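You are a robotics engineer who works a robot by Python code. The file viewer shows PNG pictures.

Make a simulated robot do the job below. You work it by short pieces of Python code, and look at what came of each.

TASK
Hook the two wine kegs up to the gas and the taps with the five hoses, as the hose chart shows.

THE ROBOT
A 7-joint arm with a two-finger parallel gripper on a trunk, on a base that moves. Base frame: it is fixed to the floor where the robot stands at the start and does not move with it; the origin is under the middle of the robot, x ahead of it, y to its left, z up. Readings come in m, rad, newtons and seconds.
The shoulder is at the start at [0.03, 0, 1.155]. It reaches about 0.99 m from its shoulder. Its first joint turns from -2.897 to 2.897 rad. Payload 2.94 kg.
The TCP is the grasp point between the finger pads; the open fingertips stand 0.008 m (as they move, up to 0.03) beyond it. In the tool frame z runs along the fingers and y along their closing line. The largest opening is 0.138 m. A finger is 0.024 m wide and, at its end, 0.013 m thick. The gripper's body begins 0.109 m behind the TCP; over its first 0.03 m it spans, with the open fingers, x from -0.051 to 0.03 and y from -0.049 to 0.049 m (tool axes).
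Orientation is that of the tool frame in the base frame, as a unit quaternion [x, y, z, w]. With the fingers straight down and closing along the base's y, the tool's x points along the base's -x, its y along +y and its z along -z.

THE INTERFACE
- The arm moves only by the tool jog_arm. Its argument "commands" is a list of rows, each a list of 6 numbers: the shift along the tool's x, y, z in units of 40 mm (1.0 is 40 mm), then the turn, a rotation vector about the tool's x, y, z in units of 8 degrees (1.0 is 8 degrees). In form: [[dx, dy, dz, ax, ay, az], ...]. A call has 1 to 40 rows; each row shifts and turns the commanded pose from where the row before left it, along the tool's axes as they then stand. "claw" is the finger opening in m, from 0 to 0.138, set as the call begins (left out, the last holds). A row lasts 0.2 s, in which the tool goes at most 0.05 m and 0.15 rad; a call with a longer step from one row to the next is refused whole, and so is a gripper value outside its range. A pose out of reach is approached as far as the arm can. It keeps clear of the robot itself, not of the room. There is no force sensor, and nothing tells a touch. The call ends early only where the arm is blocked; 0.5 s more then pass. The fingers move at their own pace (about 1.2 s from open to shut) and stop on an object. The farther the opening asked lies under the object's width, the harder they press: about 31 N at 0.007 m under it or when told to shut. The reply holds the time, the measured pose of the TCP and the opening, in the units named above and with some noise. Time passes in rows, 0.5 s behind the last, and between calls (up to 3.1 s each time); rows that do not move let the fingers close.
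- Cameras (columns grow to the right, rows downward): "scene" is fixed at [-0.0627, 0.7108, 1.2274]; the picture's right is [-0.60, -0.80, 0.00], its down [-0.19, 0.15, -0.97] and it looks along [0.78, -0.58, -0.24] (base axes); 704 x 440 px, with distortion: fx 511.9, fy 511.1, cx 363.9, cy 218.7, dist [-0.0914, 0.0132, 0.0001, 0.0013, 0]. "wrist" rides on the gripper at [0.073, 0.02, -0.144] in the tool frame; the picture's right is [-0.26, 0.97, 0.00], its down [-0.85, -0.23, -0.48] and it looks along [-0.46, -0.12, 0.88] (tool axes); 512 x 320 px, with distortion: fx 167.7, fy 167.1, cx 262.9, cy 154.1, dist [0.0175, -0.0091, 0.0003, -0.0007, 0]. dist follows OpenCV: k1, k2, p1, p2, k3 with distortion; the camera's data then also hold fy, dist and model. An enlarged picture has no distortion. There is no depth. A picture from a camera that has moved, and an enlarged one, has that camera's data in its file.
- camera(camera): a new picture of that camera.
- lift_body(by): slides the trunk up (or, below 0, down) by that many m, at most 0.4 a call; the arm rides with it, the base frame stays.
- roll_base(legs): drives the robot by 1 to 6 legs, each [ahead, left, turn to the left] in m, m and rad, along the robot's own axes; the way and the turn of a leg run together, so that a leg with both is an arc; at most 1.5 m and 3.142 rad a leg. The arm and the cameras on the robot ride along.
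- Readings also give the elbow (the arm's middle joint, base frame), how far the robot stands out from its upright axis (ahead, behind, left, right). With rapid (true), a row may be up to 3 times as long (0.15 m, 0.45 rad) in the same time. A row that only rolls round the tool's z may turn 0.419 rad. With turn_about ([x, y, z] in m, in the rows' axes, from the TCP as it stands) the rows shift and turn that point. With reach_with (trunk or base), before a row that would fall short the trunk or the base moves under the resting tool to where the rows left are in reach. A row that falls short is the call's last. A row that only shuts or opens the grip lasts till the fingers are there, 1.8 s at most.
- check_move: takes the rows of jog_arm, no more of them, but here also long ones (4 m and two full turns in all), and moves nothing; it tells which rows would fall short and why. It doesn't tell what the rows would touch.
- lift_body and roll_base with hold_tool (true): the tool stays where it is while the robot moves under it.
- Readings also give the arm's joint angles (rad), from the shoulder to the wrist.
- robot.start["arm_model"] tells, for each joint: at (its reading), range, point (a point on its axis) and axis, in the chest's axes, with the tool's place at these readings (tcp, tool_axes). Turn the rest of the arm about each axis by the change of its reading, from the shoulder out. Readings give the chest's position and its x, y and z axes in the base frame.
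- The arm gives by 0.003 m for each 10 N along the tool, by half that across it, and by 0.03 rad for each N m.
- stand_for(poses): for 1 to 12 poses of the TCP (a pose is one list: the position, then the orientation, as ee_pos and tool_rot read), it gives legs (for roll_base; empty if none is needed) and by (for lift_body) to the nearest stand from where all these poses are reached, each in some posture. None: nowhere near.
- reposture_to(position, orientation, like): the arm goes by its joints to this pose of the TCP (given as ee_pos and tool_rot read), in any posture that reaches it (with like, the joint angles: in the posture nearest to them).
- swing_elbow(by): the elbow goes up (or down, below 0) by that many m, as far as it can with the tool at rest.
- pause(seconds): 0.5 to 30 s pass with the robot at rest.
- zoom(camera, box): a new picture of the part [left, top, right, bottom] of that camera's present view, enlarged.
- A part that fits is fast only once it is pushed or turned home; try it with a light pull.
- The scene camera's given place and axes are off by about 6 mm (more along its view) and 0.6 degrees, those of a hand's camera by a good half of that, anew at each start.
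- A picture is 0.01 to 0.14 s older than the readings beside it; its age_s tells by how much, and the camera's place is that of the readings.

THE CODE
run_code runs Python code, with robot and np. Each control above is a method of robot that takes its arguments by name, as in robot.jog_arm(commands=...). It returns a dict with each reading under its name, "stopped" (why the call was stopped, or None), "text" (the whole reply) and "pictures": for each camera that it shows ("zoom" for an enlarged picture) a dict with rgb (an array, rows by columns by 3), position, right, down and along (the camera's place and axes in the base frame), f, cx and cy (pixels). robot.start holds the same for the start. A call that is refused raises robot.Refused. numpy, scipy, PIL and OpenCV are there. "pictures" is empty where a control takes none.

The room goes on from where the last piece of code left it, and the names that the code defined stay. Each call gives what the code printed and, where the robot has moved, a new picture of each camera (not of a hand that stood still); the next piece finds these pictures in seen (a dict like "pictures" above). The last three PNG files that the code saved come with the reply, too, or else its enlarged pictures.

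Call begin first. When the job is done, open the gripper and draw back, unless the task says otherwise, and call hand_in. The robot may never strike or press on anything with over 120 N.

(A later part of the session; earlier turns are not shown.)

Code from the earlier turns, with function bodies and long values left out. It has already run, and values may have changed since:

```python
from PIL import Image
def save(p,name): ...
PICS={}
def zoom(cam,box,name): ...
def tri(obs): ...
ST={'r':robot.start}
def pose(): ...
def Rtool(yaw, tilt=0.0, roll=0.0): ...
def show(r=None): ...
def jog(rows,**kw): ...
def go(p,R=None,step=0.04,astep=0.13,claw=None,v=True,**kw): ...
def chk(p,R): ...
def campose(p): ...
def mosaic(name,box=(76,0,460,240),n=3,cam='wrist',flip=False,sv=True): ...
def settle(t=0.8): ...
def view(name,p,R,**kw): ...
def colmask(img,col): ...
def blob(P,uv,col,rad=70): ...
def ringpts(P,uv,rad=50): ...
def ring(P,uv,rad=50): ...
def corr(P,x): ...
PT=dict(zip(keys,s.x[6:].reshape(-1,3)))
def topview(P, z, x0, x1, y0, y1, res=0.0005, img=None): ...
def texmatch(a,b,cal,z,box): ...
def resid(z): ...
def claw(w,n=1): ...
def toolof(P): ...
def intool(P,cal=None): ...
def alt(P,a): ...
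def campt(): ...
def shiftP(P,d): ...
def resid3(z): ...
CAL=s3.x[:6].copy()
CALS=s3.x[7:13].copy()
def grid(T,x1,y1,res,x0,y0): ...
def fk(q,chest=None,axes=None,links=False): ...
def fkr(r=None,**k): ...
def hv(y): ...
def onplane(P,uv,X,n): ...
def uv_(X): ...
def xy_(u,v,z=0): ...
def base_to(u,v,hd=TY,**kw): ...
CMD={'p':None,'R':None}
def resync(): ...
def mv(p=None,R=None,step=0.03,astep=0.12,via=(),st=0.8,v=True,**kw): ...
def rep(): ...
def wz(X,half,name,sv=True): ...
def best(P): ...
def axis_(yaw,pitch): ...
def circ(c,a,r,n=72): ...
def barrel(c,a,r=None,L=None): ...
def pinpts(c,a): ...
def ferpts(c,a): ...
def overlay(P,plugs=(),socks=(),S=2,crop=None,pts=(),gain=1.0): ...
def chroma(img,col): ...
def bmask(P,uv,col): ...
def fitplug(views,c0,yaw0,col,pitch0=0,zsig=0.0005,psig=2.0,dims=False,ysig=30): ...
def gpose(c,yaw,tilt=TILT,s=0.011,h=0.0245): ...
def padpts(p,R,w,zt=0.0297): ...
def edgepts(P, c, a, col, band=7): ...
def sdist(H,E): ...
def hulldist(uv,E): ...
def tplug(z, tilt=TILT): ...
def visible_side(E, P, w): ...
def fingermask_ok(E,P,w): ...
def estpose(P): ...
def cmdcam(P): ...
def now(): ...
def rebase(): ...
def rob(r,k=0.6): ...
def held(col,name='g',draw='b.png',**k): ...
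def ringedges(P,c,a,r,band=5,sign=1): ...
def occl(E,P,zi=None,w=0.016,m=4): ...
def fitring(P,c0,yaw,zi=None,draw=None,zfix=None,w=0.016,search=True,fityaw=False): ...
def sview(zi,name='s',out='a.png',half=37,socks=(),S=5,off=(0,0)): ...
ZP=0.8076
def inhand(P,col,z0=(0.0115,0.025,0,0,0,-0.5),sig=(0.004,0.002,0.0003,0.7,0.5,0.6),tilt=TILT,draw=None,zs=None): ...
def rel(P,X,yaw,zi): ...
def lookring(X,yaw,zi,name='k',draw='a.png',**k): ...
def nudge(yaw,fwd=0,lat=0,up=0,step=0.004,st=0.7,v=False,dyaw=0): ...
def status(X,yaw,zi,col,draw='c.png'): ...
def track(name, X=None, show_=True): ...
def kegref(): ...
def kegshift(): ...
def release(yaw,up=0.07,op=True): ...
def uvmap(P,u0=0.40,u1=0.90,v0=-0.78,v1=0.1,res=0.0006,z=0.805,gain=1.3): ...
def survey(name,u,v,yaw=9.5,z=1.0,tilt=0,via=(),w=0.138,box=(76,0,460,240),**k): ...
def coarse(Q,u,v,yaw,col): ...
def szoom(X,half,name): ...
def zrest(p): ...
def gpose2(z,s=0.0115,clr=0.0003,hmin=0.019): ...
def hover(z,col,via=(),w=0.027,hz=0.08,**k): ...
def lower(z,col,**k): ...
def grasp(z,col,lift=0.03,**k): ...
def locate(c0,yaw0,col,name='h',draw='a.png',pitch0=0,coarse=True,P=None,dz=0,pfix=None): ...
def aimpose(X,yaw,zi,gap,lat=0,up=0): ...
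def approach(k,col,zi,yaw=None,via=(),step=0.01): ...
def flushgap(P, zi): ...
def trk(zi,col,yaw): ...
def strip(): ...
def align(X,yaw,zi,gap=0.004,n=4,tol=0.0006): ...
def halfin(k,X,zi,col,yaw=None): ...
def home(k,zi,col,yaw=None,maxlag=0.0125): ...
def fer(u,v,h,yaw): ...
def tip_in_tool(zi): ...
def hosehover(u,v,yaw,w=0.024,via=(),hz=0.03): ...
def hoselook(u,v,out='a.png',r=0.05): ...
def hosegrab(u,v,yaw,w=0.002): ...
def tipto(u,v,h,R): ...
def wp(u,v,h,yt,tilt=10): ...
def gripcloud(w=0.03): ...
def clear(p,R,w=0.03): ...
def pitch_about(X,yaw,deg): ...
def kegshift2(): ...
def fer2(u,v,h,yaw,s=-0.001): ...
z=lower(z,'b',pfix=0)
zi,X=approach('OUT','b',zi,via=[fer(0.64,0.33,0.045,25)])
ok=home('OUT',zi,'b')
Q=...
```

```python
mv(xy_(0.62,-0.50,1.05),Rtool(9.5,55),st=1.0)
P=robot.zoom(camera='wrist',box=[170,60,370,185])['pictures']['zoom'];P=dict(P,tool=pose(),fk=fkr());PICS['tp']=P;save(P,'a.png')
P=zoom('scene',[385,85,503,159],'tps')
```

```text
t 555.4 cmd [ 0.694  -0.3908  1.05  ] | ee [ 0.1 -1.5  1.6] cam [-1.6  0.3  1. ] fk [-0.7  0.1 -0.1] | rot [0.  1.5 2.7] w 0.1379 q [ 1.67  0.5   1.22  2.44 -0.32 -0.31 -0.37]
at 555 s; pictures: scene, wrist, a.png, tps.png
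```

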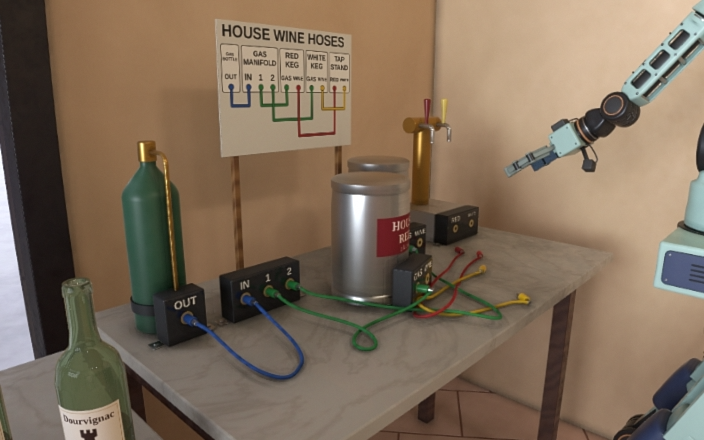

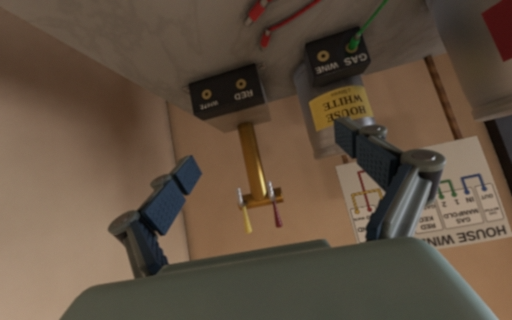

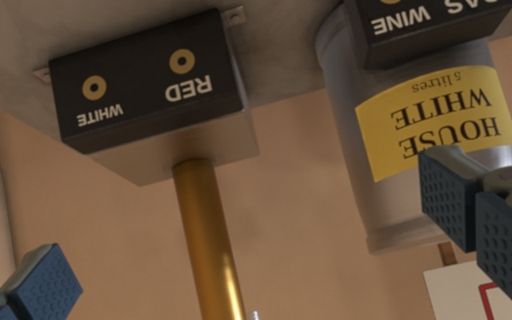

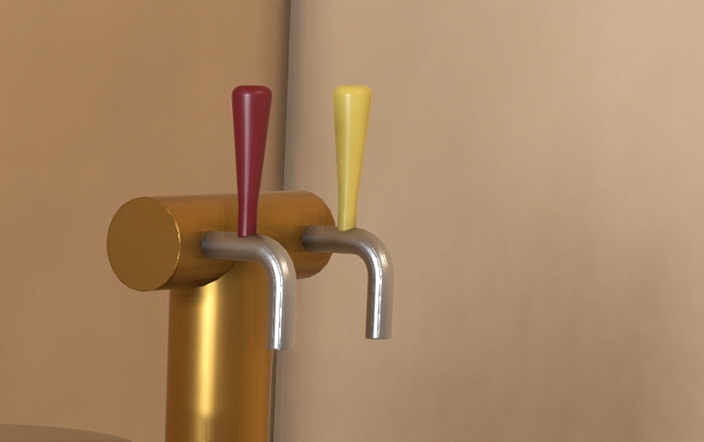

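```python
Pw=corr(seen['wrist'],CAL);Ps=corr(PICS['tps'],CALS)
for a,b in [((270,182),(283,349)),((239,188),(378,338)),((279,225),(252,88)),((250,232),(352,88))]:
    X,e=tri([(Pw,a),(Ps,b)]);print(uv_(X),e)
z=coarse(Q,0.712,-0.473,-40,'r');z[2]=ZP;z[4]=0
z=hover(z,'r',via=[(xy_(0.62,-0.45,0.98),Rtool(-15,20))],pfix=0)
z=lower(z,'r')
```

```text
[ 0.9229 -0.5355  1.0913] [0.0004 0.0004]
[ 0.9259 -0.6255  1.0903] [0.0014 0.0014]
[ 0.9536 -0.5417  1.2168] [0.0028 0.0028]
[ 0.9502 -0.6265  1.2185] [0.0011 0.0011]
fit [  0.7773  -0.3477   0.8076 -44.7878  -0.0063] rms 0.84
t 560.3 cmd [ 0.7691 -0.3396  0.8667] | ee [-0.9 -0.2 -1.1] cam [-1.2 -0.4 -0.7] fk [-1.1  0.7 -1.6] | rot [-1.3  2.4  2.2] w 0.0276 q [-0.2   0.84 -0.46  1.69  0.3   0.5   0.6 ]
plug [  0.7772  -0.3455   0.8076 -44.5106   0.0004] uv [ 0.7095 -0.4691  0.8076] free pitch 0.0 bias -0.72 n 159 med 0.32
t 562.5 cmd [ 0.769  -0.3375  0.8387] | ee [ 0.9 -1.5  0.6] cam [-0.7 -1.1  3.2] fk [0.7 0.5 1. ] | rot [-1.1  2.1 -2.7] w 0.0276 q [-0.18  0.9  -0.44  1.68  0.31  0.46  0.6 ]
plug [  0.7778  -0.3462   0.8076 -45.2916   0.001 ] uv [ 0.71   -0.4698  0.8076] free pitch 5.9 bias -0.75 n 175 med 0.56
at 562 s; pictures: scene, wrist, a.png, b.png
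```

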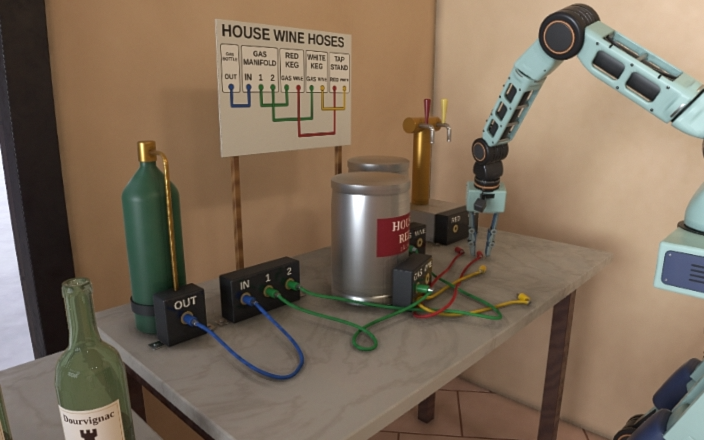

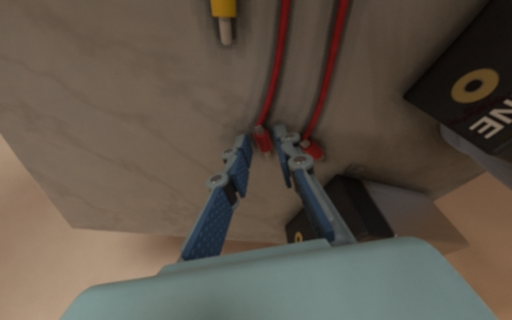

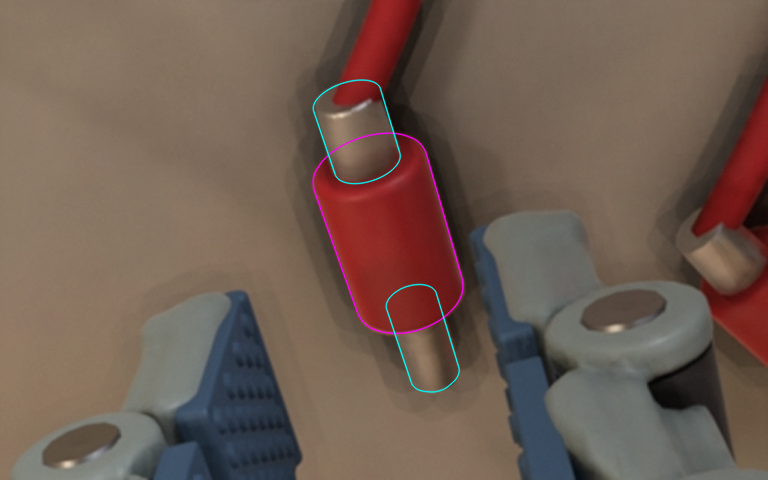

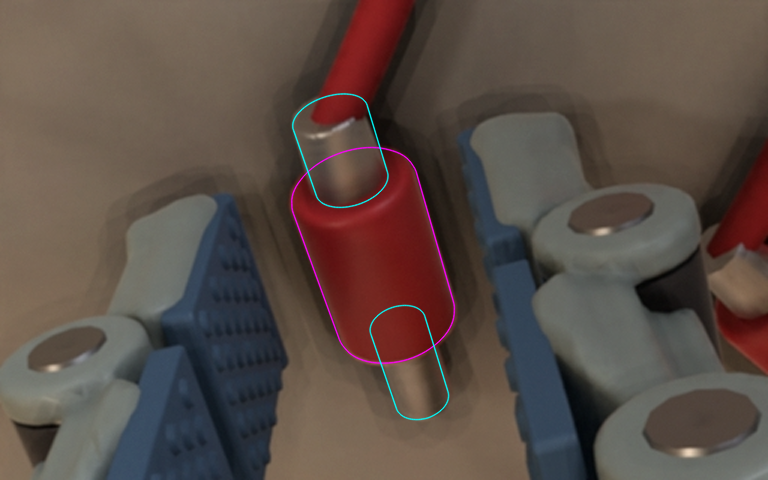

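```python
zr2=z.copy()
mv(CMD['p']+[0,0,0.04],step=0.012,st=0)
z=coarse(Q,0.772,-0.467,-15,'r');z[2]=ZP;z[4]=0
z=hover(z,'r',pfix=0,hz=0.045)
z=lower(z,'r',pfix=0)
```

```text
fit [  0.8377  -0.3314   0.8076 -14.4989  -0.013 ] rms 0.83
t 566.7 cmd [ 0.8266 -0.3285  0.8667] | ee [-0.2 -1.8  1.7] cam [-1.3 -0.7  1. ] fk [-0.2  0.9  0.9] | rot [-3.1 -4.1 -3.8] w 0.0276 q [ 0.03  0.87 -0.22  1.53  0.19  0.5   0.12]
plug [  0.8378  -0.3295   0.8076 -14.5461   0.0003] uv [ 0.772  -0.4632  0.8076] free pitch 0.0 bias -0.76 n 157 med 0.45
t 569.0 cmd [ 0.8267 -0.3266  0.8387] | ee [-0.4 -1.6 -0.4] cam [-0.2 -1.7 -1.5] fk [-0.4  0.  -1.2] | rot [ 2.9  2.9 -4.7] w 0.0276 q [ 0.04  0.93 -0.2   1.51  0.2   0.47  0.11]
plug [  0.8365  -0.3292   0.8076 -15.2972   0.0006] uv [ 0.7707 -0.4627  0.8076] free pitch 0.0 bias -1.15 n 172 med 0.48
at 569 s; pictures: scene, wrist, a.png, b.png
```

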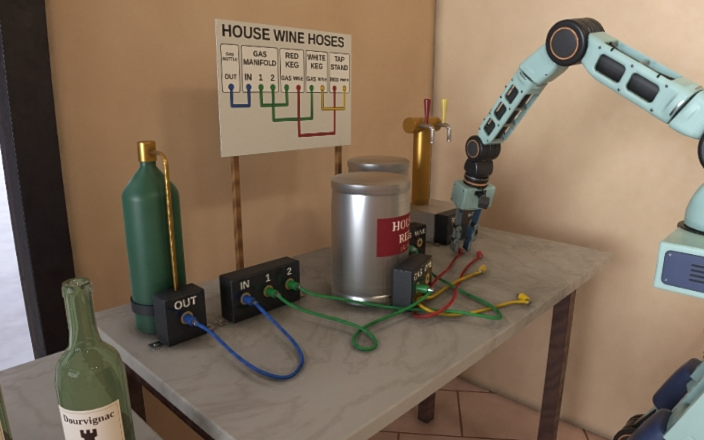

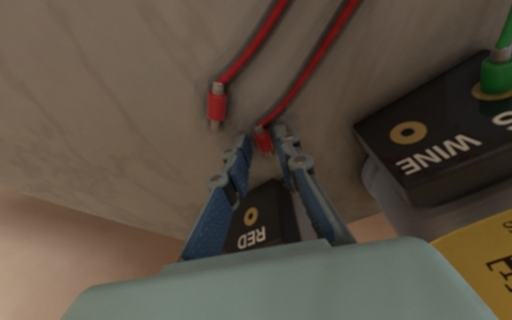

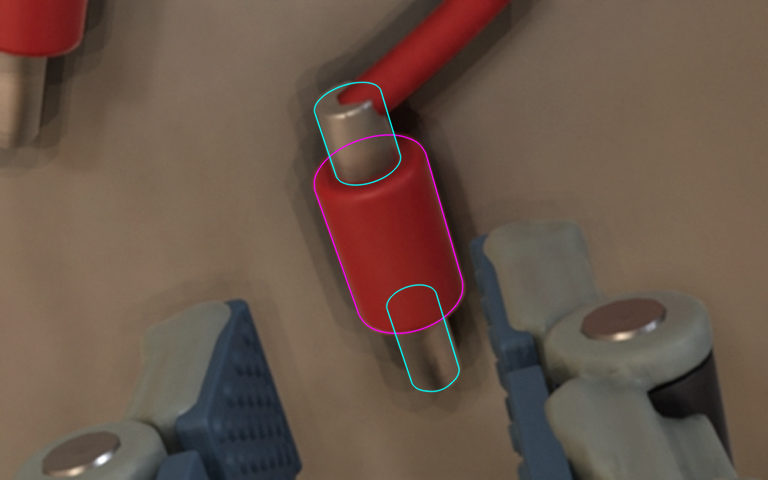

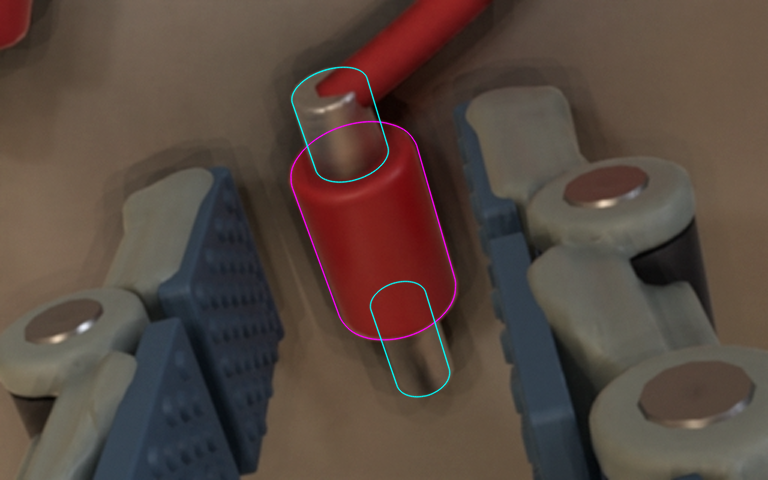

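```python
zi=grasp(z,'r')
rebase();mv(*fer(0.56,-0.27,0.17,20),via=[fer(0.72,-0.43,0.13,-10),fer(0.64,-0.37,0.20,5)],step=0.012,astep=0.1)
P=zoom('scene',[370,205,590,345],'s3')
```

```text
t 570.4 cmd [ 0.8254 -0.3261  0.8317] | ee [ 1.6 -0.5 -0. ] cam [ 0.3 -1.4  1.6] fk [0.2 1.7 0.4] | rot [-3.7 -3.6  8.9] w 0.0276 q [ 0.03  0.94 -0.2   1.52  0.2   0.45  0.12]
expected s,h,y [11.  24.7 -0.6]
width 0.0162
t 573.4 cmd [ 0.8254 -0.3261  0.8617] | ee [ 1.5 -0.5  1.4] cam [ 1.3 -1.4  1. ] fk [2.  0.7 1.1] | rot [-3.7 -2.7  8.4] w 0.0162 q [ 0.02  0.88 -0.22  1.52  0.19  0.5   0.12]
in hand s,h,y mm [12.08 25.75  0.52] pitch,yaw,bias [ 0.07  0.7  -0.55] n 84 med 0.40
t 581.1 cmd [ 0.6067 -0.1703  0.9941] | ee [ 1.1  0.5 -0.4] cam [-0.1  1.5 -0.9] fk [ 0.4  1.7 -0.8] | rot [ 0.4 -1.9 -2.7] w 0.0162 q [-0.19  0.2  -0.04  2.23  0.04  0.45 -0.07]
at 581 s; pictures: scene, wrist, c.png, s3.png
```

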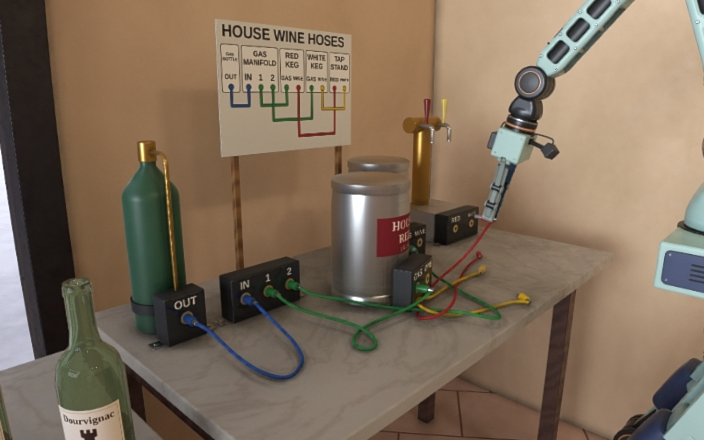

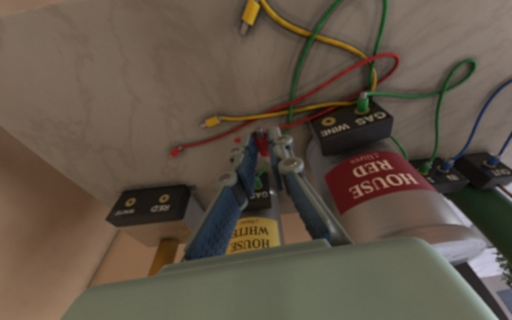

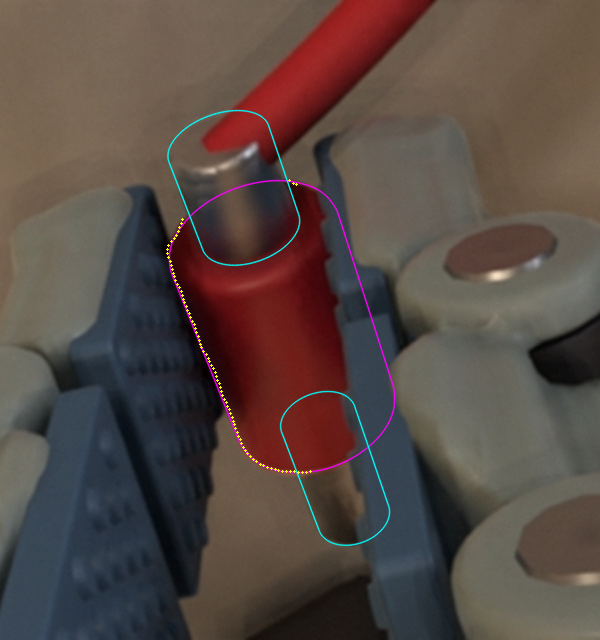

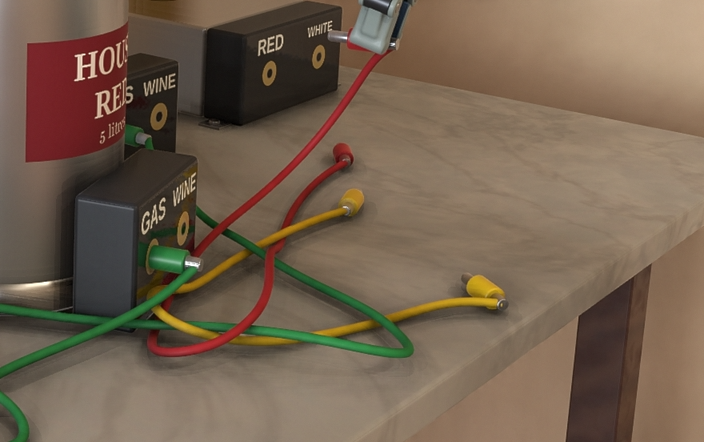

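```python
mv(*fer(0.55,-0.165,0.05,25.5),via=[fer(0.535,-0.21,0.10,25)],step=0.01,astep=0.1)
P=zoom('scene',[370,205,590,345],'s3')
```

```text
t 585.6 cmd [ 0.5792 -0.0674  0.8741] | ee [ 1.1  1.5 -0.4] cam [0.1 1.1 1.2] fk [ 1.1  2.  -0.2] | rot [ 0.5 -3.9 -3.3] w 0.0162 q [-0.48  0.54 -0.08  2.21  0.    0.13  0.14]
at 586 s; pictures: scene, wrist, s3.png
```

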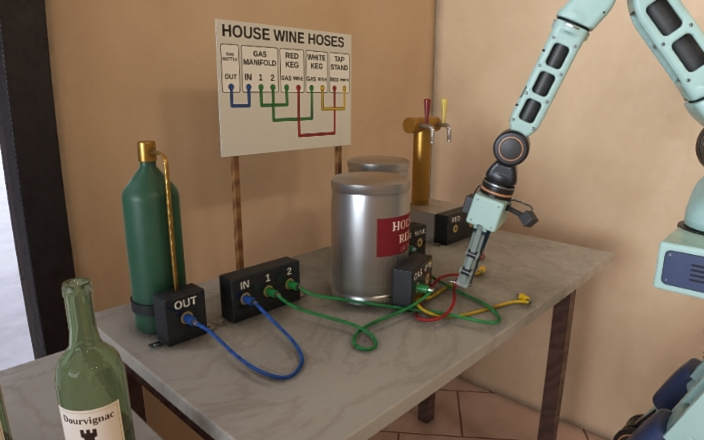

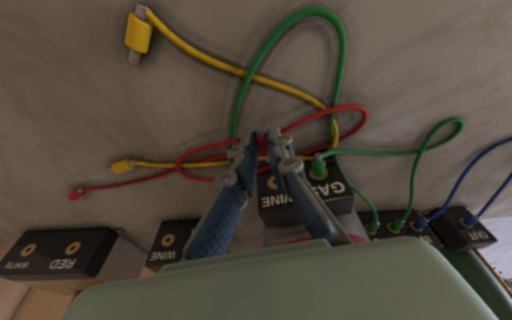

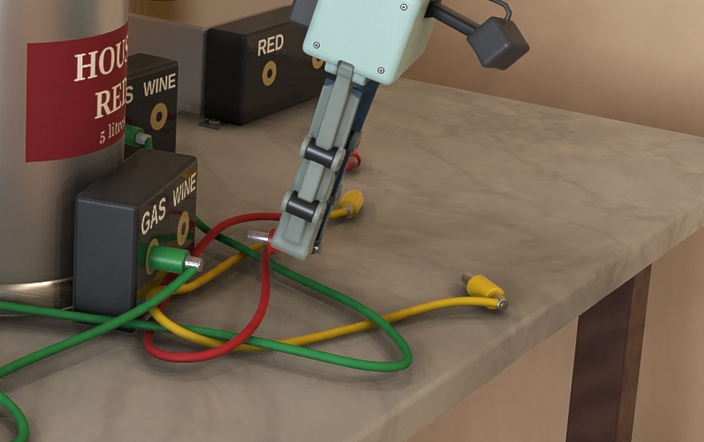

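```python
rebase();zi,X=approach('RW','r',zi)
Image.open('a.png').save('d.png')
r=halfin('RW',X,zi,'r')
```

```text
t 587.2 cmd [ 0.5909 -0.0501  0.8718] | ee [-1.5 -0.6  0.3] cam [-1.1  0.4  1.4] fk [-1.2 -0.5 -0.4] | rot [ 3.7  3.7 -4.8] w 0.0162 q [-0.49  0.57 -0.07  2.15  0.01  0.17  0.15]
in hand s,h,y mm [12.19 25.75  0.57] pitch,yaw,bias [ 0.08  0.73 -0.51] n 81 med 0.40
ring [ 0.6563 -0.0302  0.847 ] uv [ 0.6423 -0.1381  0.847 ] bias -0.01 yaw 26.3 n 81 120 med 0.18
   gap 29.2 lat 10.6 up -0.8 mm; yaw -0.3 pitch -0.1
ring [ 0.6575 -0.0299  0.846 ] uv [ 0.6436 -0.138   0.846 ] bias -0.03 yaw 25.5 n 81 120 med 0.30
   gap 30.5 lat 10.8 up 0.3 mm; yaw -0.3 pitch -0.1
align gap,lat,up [ 6.1  0.3 -0.6] ring [ 0.6431 -0.1377  0.8465]
align gap,lat,up [4.4 0.1 0.7] ring [ 0.6441 -0.1378  0.8456]
align gap,lat,up [ 4.3  0.  -0.5] ring [ 0.6439 -0.1381  0.8456]
gap 11.0 (16) slip 0.1 lag fwd 0.1 lat 0.4 up 1.2 rot [ 0.18  0.35 -0.21] w 0.0162
at 594 s; pictures: scene, wrist, d.png, c.png, b.png
```

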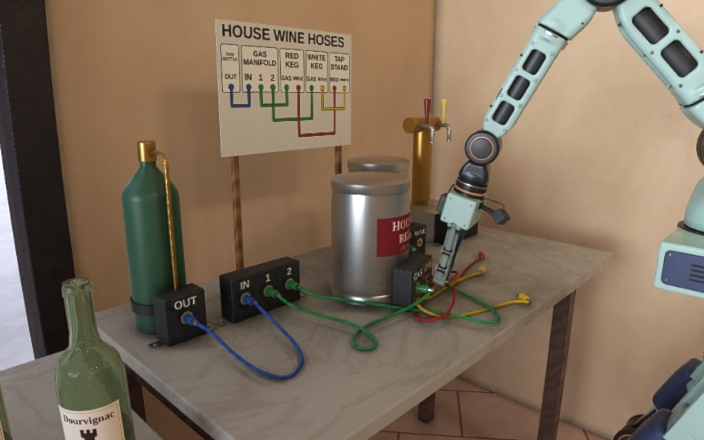

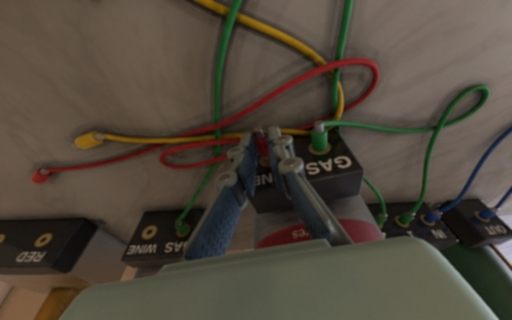

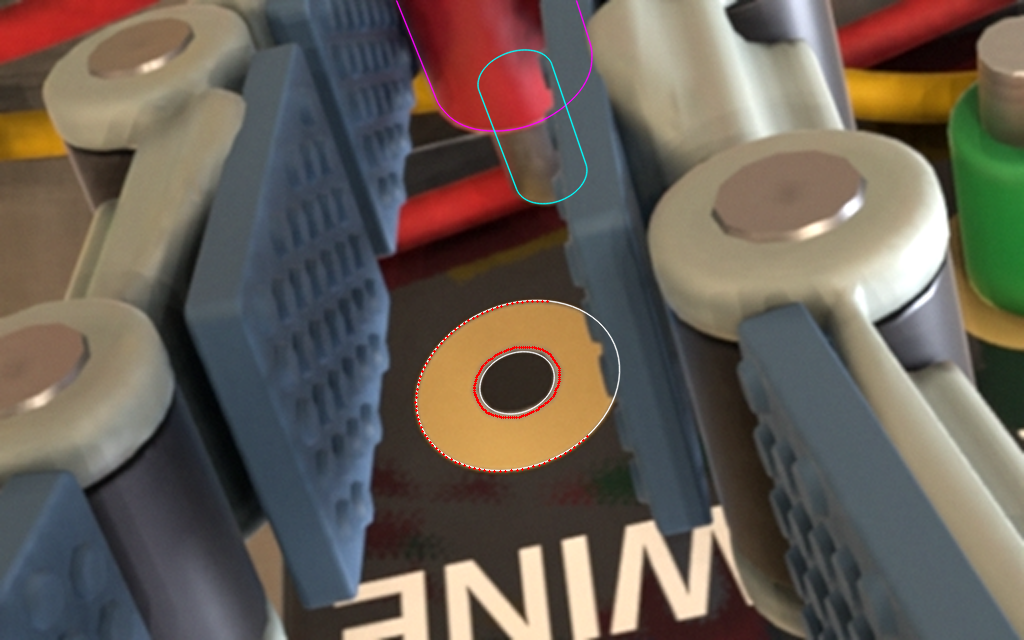

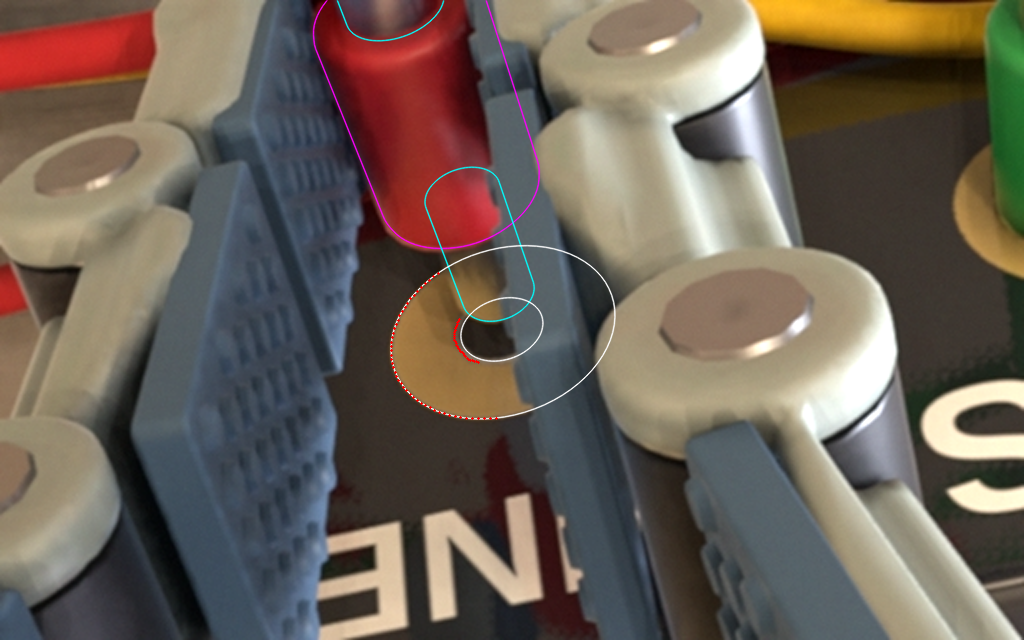

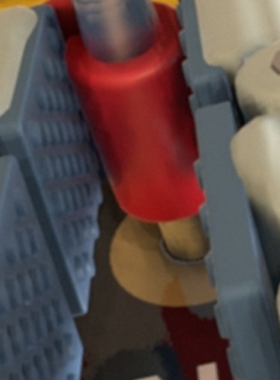

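```python
import inspect
ok=home('RW',zi,'r')
print(ok)
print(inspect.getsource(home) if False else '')
```

```text
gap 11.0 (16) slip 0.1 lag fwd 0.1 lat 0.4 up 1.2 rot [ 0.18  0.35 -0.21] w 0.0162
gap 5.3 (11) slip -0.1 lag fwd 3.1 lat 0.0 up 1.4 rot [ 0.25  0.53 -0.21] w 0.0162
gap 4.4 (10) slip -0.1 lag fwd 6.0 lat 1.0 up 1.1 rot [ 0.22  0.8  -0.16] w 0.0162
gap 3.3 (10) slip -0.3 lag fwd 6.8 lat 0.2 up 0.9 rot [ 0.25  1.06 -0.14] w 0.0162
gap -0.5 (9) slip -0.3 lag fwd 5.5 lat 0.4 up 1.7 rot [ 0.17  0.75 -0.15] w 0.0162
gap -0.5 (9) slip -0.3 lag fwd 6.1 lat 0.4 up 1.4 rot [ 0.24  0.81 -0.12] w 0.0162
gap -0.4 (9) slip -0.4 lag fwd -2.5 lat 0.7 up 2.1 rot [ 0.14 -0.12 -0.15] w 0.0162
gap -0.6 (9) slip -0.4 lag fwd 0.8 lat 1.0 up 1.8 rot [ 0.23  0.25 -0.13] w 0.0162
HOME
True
at 602 s; pictures: scene, wrist, b.png
```

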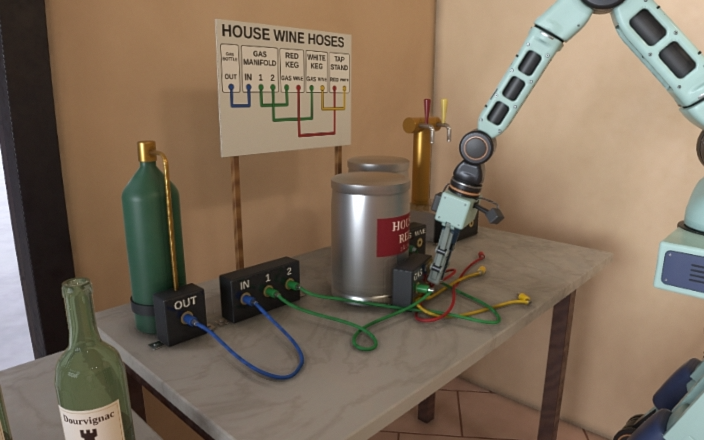

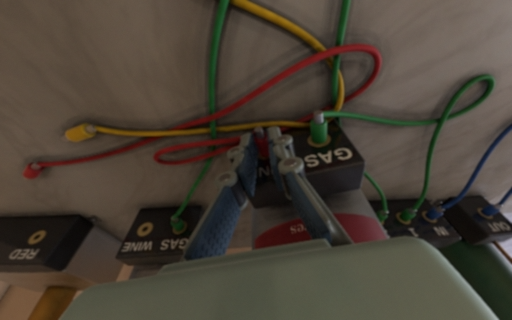

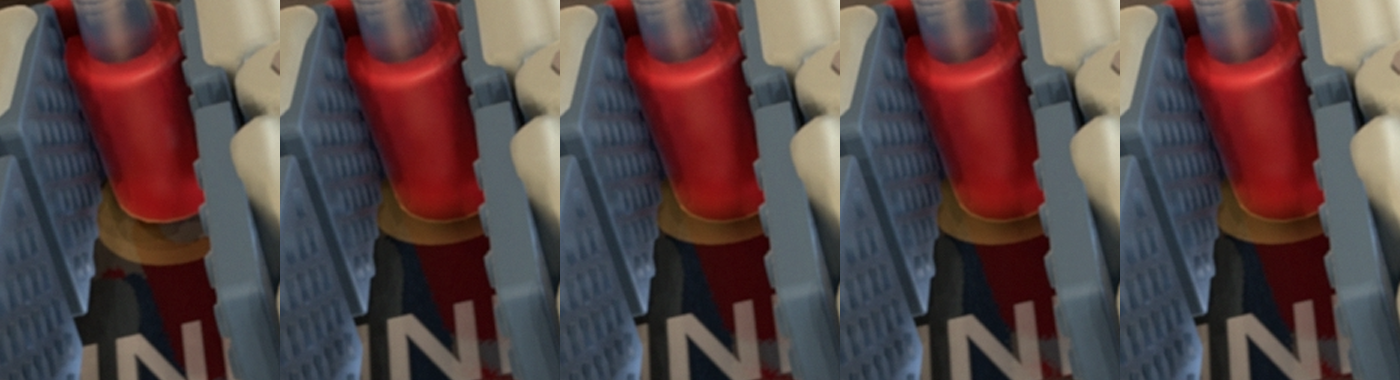

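```python
release(25.5)
Q=survey('s_rw',0.60,-0.33)
```

```text
t 606.6 cmd [ 0.6111 -0.0526  0.9424] | ee [ 1.1 -0.5 -1.1] cam [ 1.  -1.2 -0.6] fk [ 0.3 -0.9 -1.6] | rot [ 0.1 -4.5  1.5] w 0.0289 q [-0.46  0.43 -0.07  2.09 -0.01  0.36  0.12]
t 609.9 cmd [ 0.6462 -0.2264  1.    ] | ee [-0.  -1.4 -1.4] cam [-0.8 -1.7 -1.1] fk [-0.1 -1.9 -2. ] | rot [-2.6 -3.9  2.9] w 0.1382 q [-0.12  0.39 -0.14  1.9   0.07  0.86 -0.06]
at 610 s; pictures: scene, wrist, a.png
```

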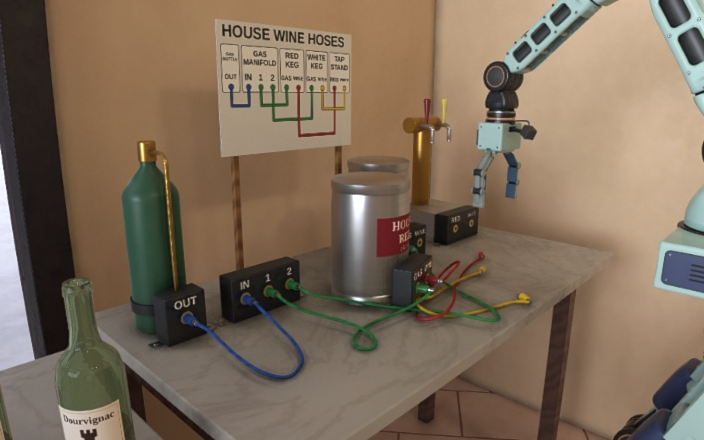

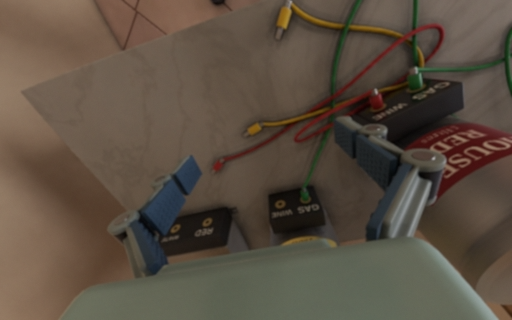

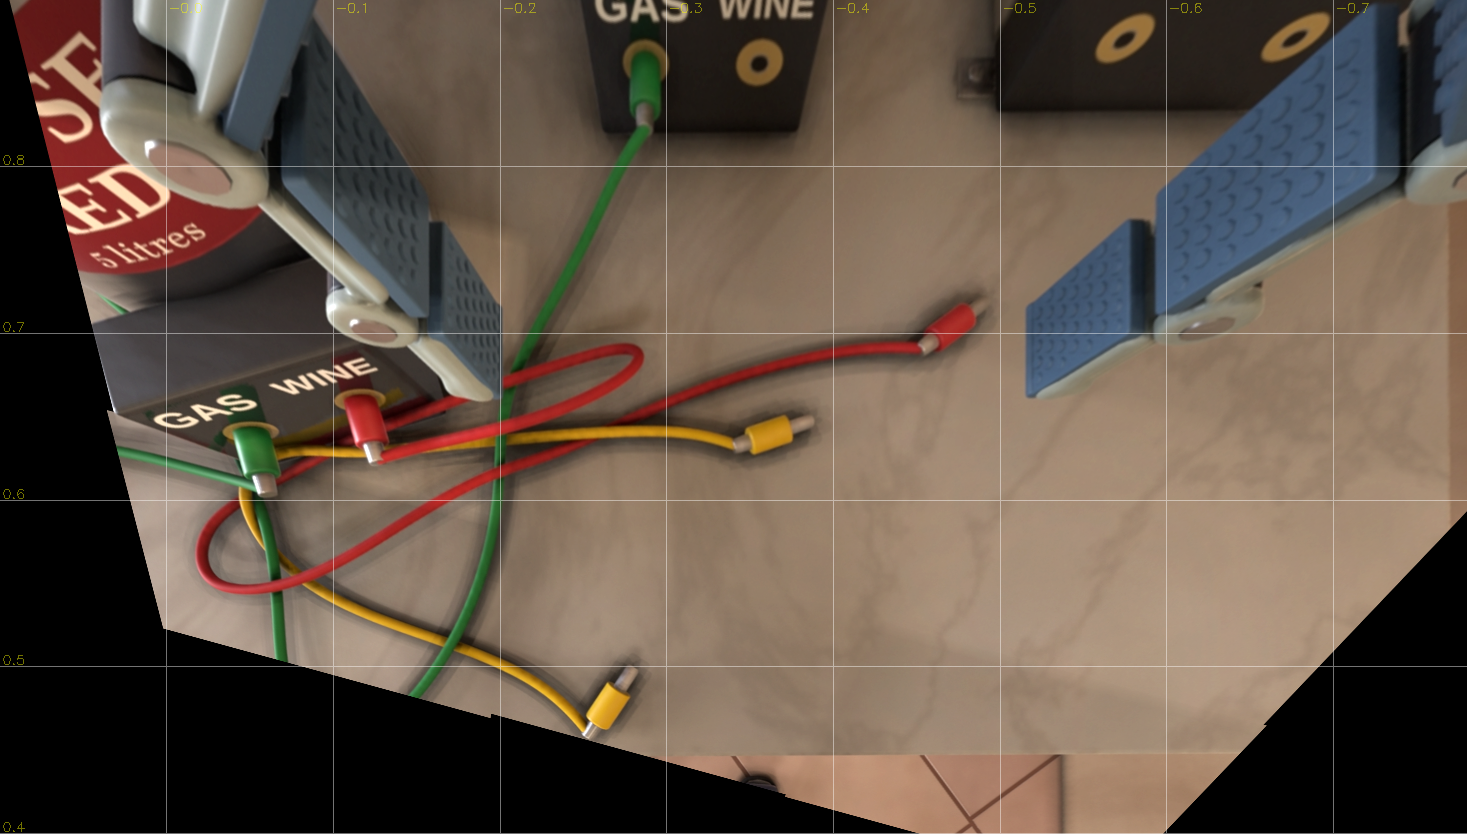

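```python
z=coarse(Q,0.706,-0.472,-43.5,'r'); print(z)
z[2]=ZP; z[4]=0
z=hover(z,'r',w=0.027,pfix=0); print(z, uv_(z[:3]))
```

```text
fit [  0.77    -0.346    0.8076 -45.2347  -0.0036] rms 0.71
[  0.77    -0.346    0.8076 -45.2347  -0.0036]
t 614.1 cmd [ 0.7619 -0.3378  0.8667] | ee [ 3.6  1.  -0.6] cam [ 1.1 -0.5 -0.2] fk [ 1.6 -0.4 -2. ] | rot [-5.  -3.5  2.2] w 0.0266 q [-0.17  0.82 -0.41  1.72  0.21  0.48  0.68]
plug [  0.7704  -0.3446   0.8076 -43.6886   0.0003] uv [ 0.703  -0.467   0.8076] free pitch 0.0 bias -0.65 n 161 med 0.30
[  0.7704  -0.3446   0.8076 -43.6886   0.0003] [ 0.703  -0.467   0.8076]
at 614 s; pictures: scene, wrist, a.png
```

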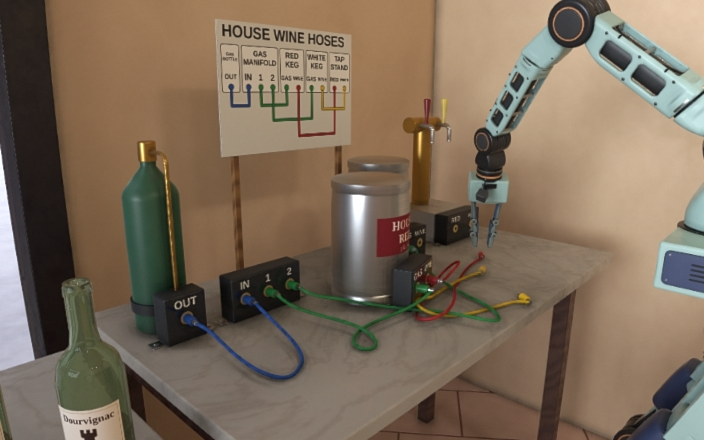

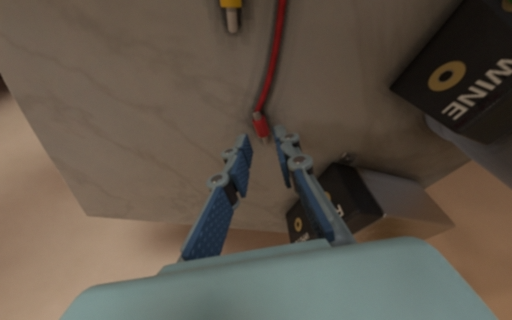

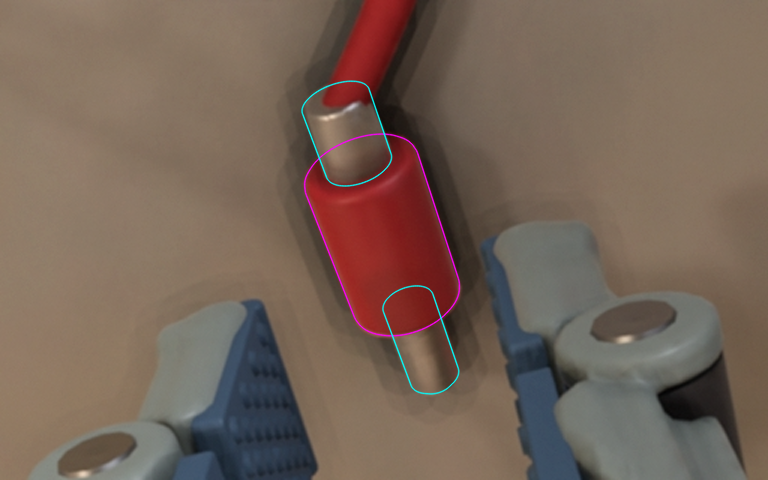

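```python
z=lower(z,'r',pfix=0)
zi=grasp(z,'r'); print(zi)
```

```text
t 616.5 cmd [ 0.7621 -0.3367  0.8387] | ee [-0.6 -0.3  0.5] cam [-1.5 -0.5  0.1] fk [-0.1 -0.7  0.9] | rot [-1.6 -0.5 -2.6] w 0.0266 q [-0.15  0.87 -0.38  1.72  0.22  0.42  0.66]
plug [  0.7705  -0.3452   0.8076 -44.3635   0.0009] uv [ 0.7029 -0.4677  0.8076] free pitch 0.0 bias -0.90 n 171 med 0.44
t 617.8 cmd [ 0.7622 -0.3372  0.8317] | ee [1.4 0.4 0.5] cam [-0.7 -0.7  1. ] fk [-0.3 -0.1 -0.6] | rot [-2.4 -0.5  0.9] w 0.0266 q [-0.15  0.89 -0.38  1.71  0.22  0.42  0.67]
expected s,h,y [11.4 24.2  0.1]
width 0.0158
t 621.0 cmd [ 0.7622 -0.3372  0.8617] | ee [-0.5  0.3  1.4] cam [-1.3  1.2  0.8] fk [-0.2  0.2  0.4] | rot [-2.6  0.3  3.4] w 0.0158 q [-0.16  0.82 -0.4   1.72  0.21  0.47  0.67]
in hand s,h,y mm [11.17 24.44  0.43] pitch,yaw,bias [ 0.39 -0.01 -0.44] n 85 med 0.60
[ 0.0112  0.0244  0.0004  0.393  -0.0094 -0.4424]
at 621 s; pictures: scene, wrist, b.png, c.png
```

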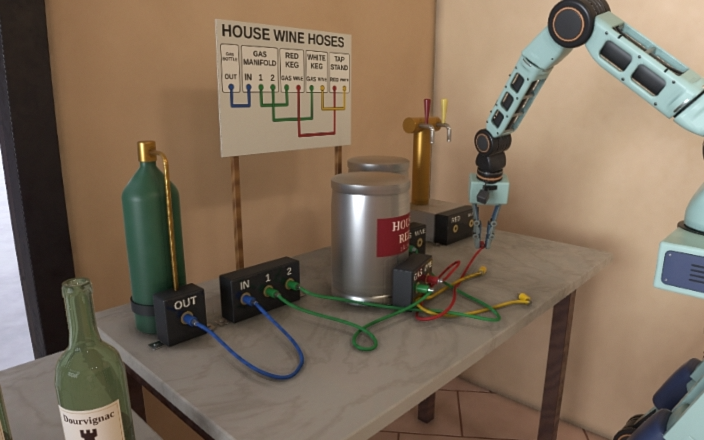

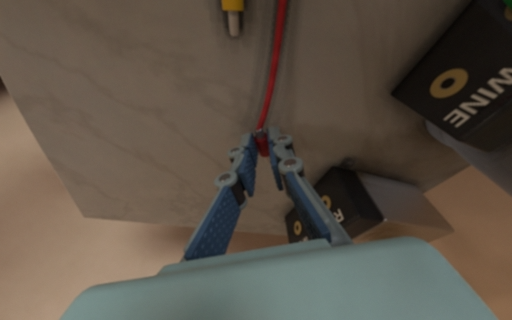

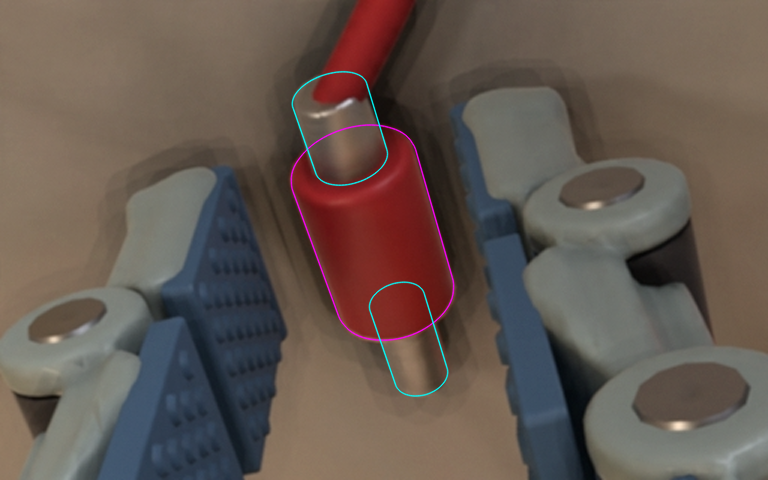

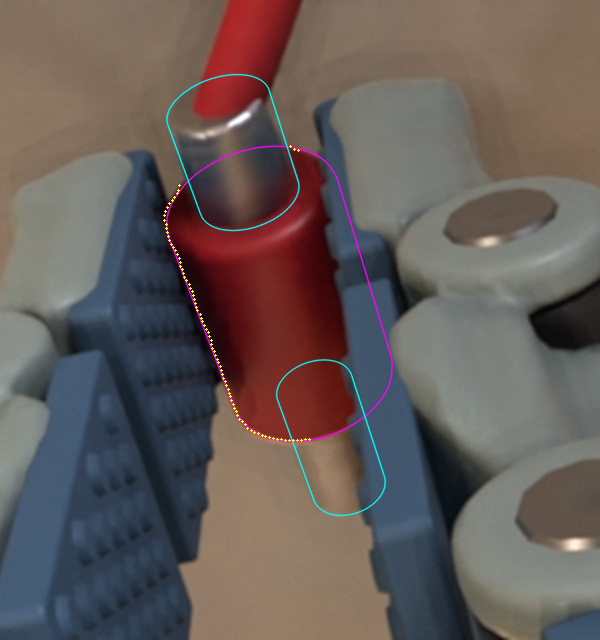

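```python
rebase()
zi,X=approach('TR','r',zi,via=[fer(0.72,-0.50,0.05,-15),fer(0.745,-0.54,0.05,9.5)])
print(X,uv_(X),uv_(PT['TR']))
```

```text
t 625.1 cmd [ 0.8433 -0.397   0.871 ] | ee [ 1.4 -1.2  0. ] cam [ 0.4 -2.1  0.8] fk [ 0.5 -1.8 -0.3] | rot [ 0.8 -1.3 -2.8] w 0.0158 q [ 0.42  0.92  0.11  1.4   0.01  0.58 -0.37]
in hand s,h,y mm [10.93 24.05  0.4 ] pitch,yaw,bias [ 0.71 -0.81 -0.36] n 86 med 0.58
ring [ 0.912  -0.3976  0.847 ] uv [ 0.8339 -0.5427  0.847 ] bias -0.06 yaw 10.6 n 81 120 med 0.18
   gap 28.9 lat 10.2 up 0.4 mm; yaw -0.1 pitch 0.8
ring [ 0.9133 -0.3977  0.846 ] uv [ 0.8352 -0.5429  0.846 ] bias -0.08 yaw 9.5 n 81 120 med 0.29
   gap 30.2 lat 10.5 up 1.4 mm; yaw -0.1 pitch 0.8
[ 0.9133 -0.3977  0.846 ] [ 0.8352 -0.5429  0.846 ] [ 0.8348 -0.5426  0.8467]
at 625 s; pictures: scene, wrist, b.png, a.png
```

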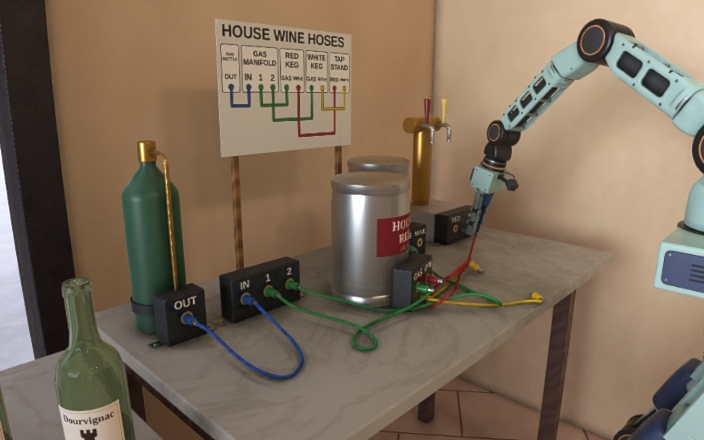

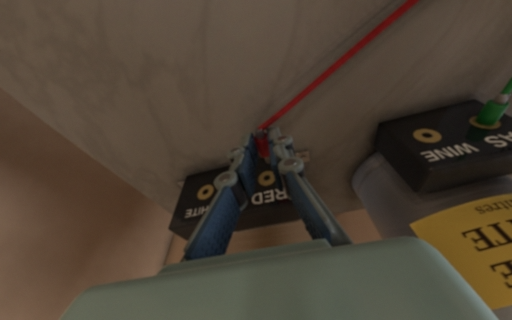

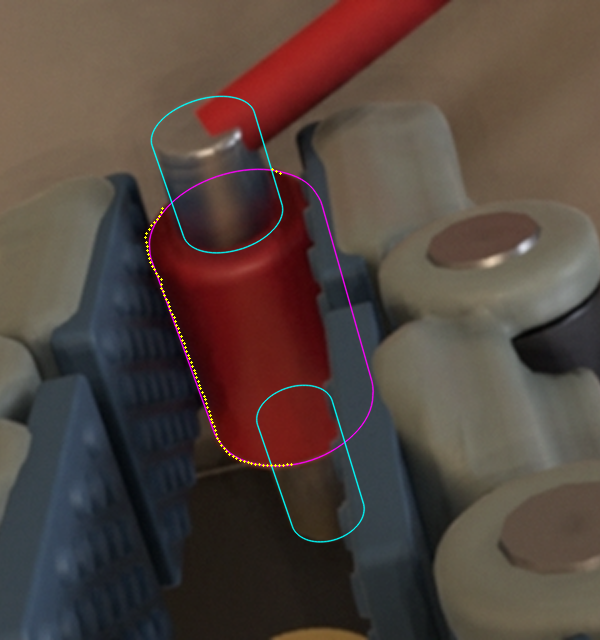

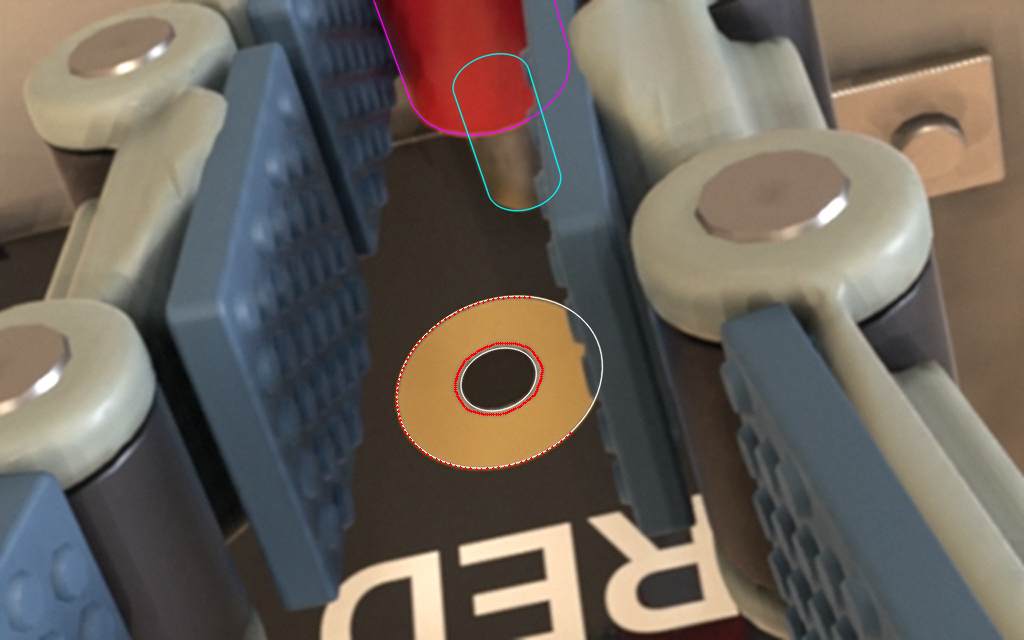

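```python
zoom('scene',[370,205,590,345],'a.png')
```

```text
at 625 s; pictures: a.png.png
```

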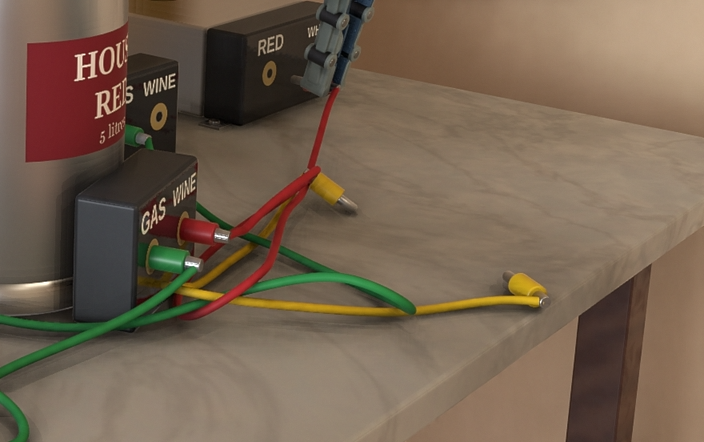

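```python
halfin('TR',X,zi,'r')
```

```text
align gap,lat,up [ 5.9  1.2 -1.2] ring [ 0.8346 -0.5434  0.8459]
align gap,lat,up [4.7 0.4 0.4] ring [ 0.8358 -0.5424  0.8455]
gap 11.7 (20) slip -0.1 lag fwd 0.9 lat -2.4 up 2.5 rot [-0.01  0.3   0.06] w 0.0158
at 633 s; pictures: scene, wrist, c.png, b.png
```

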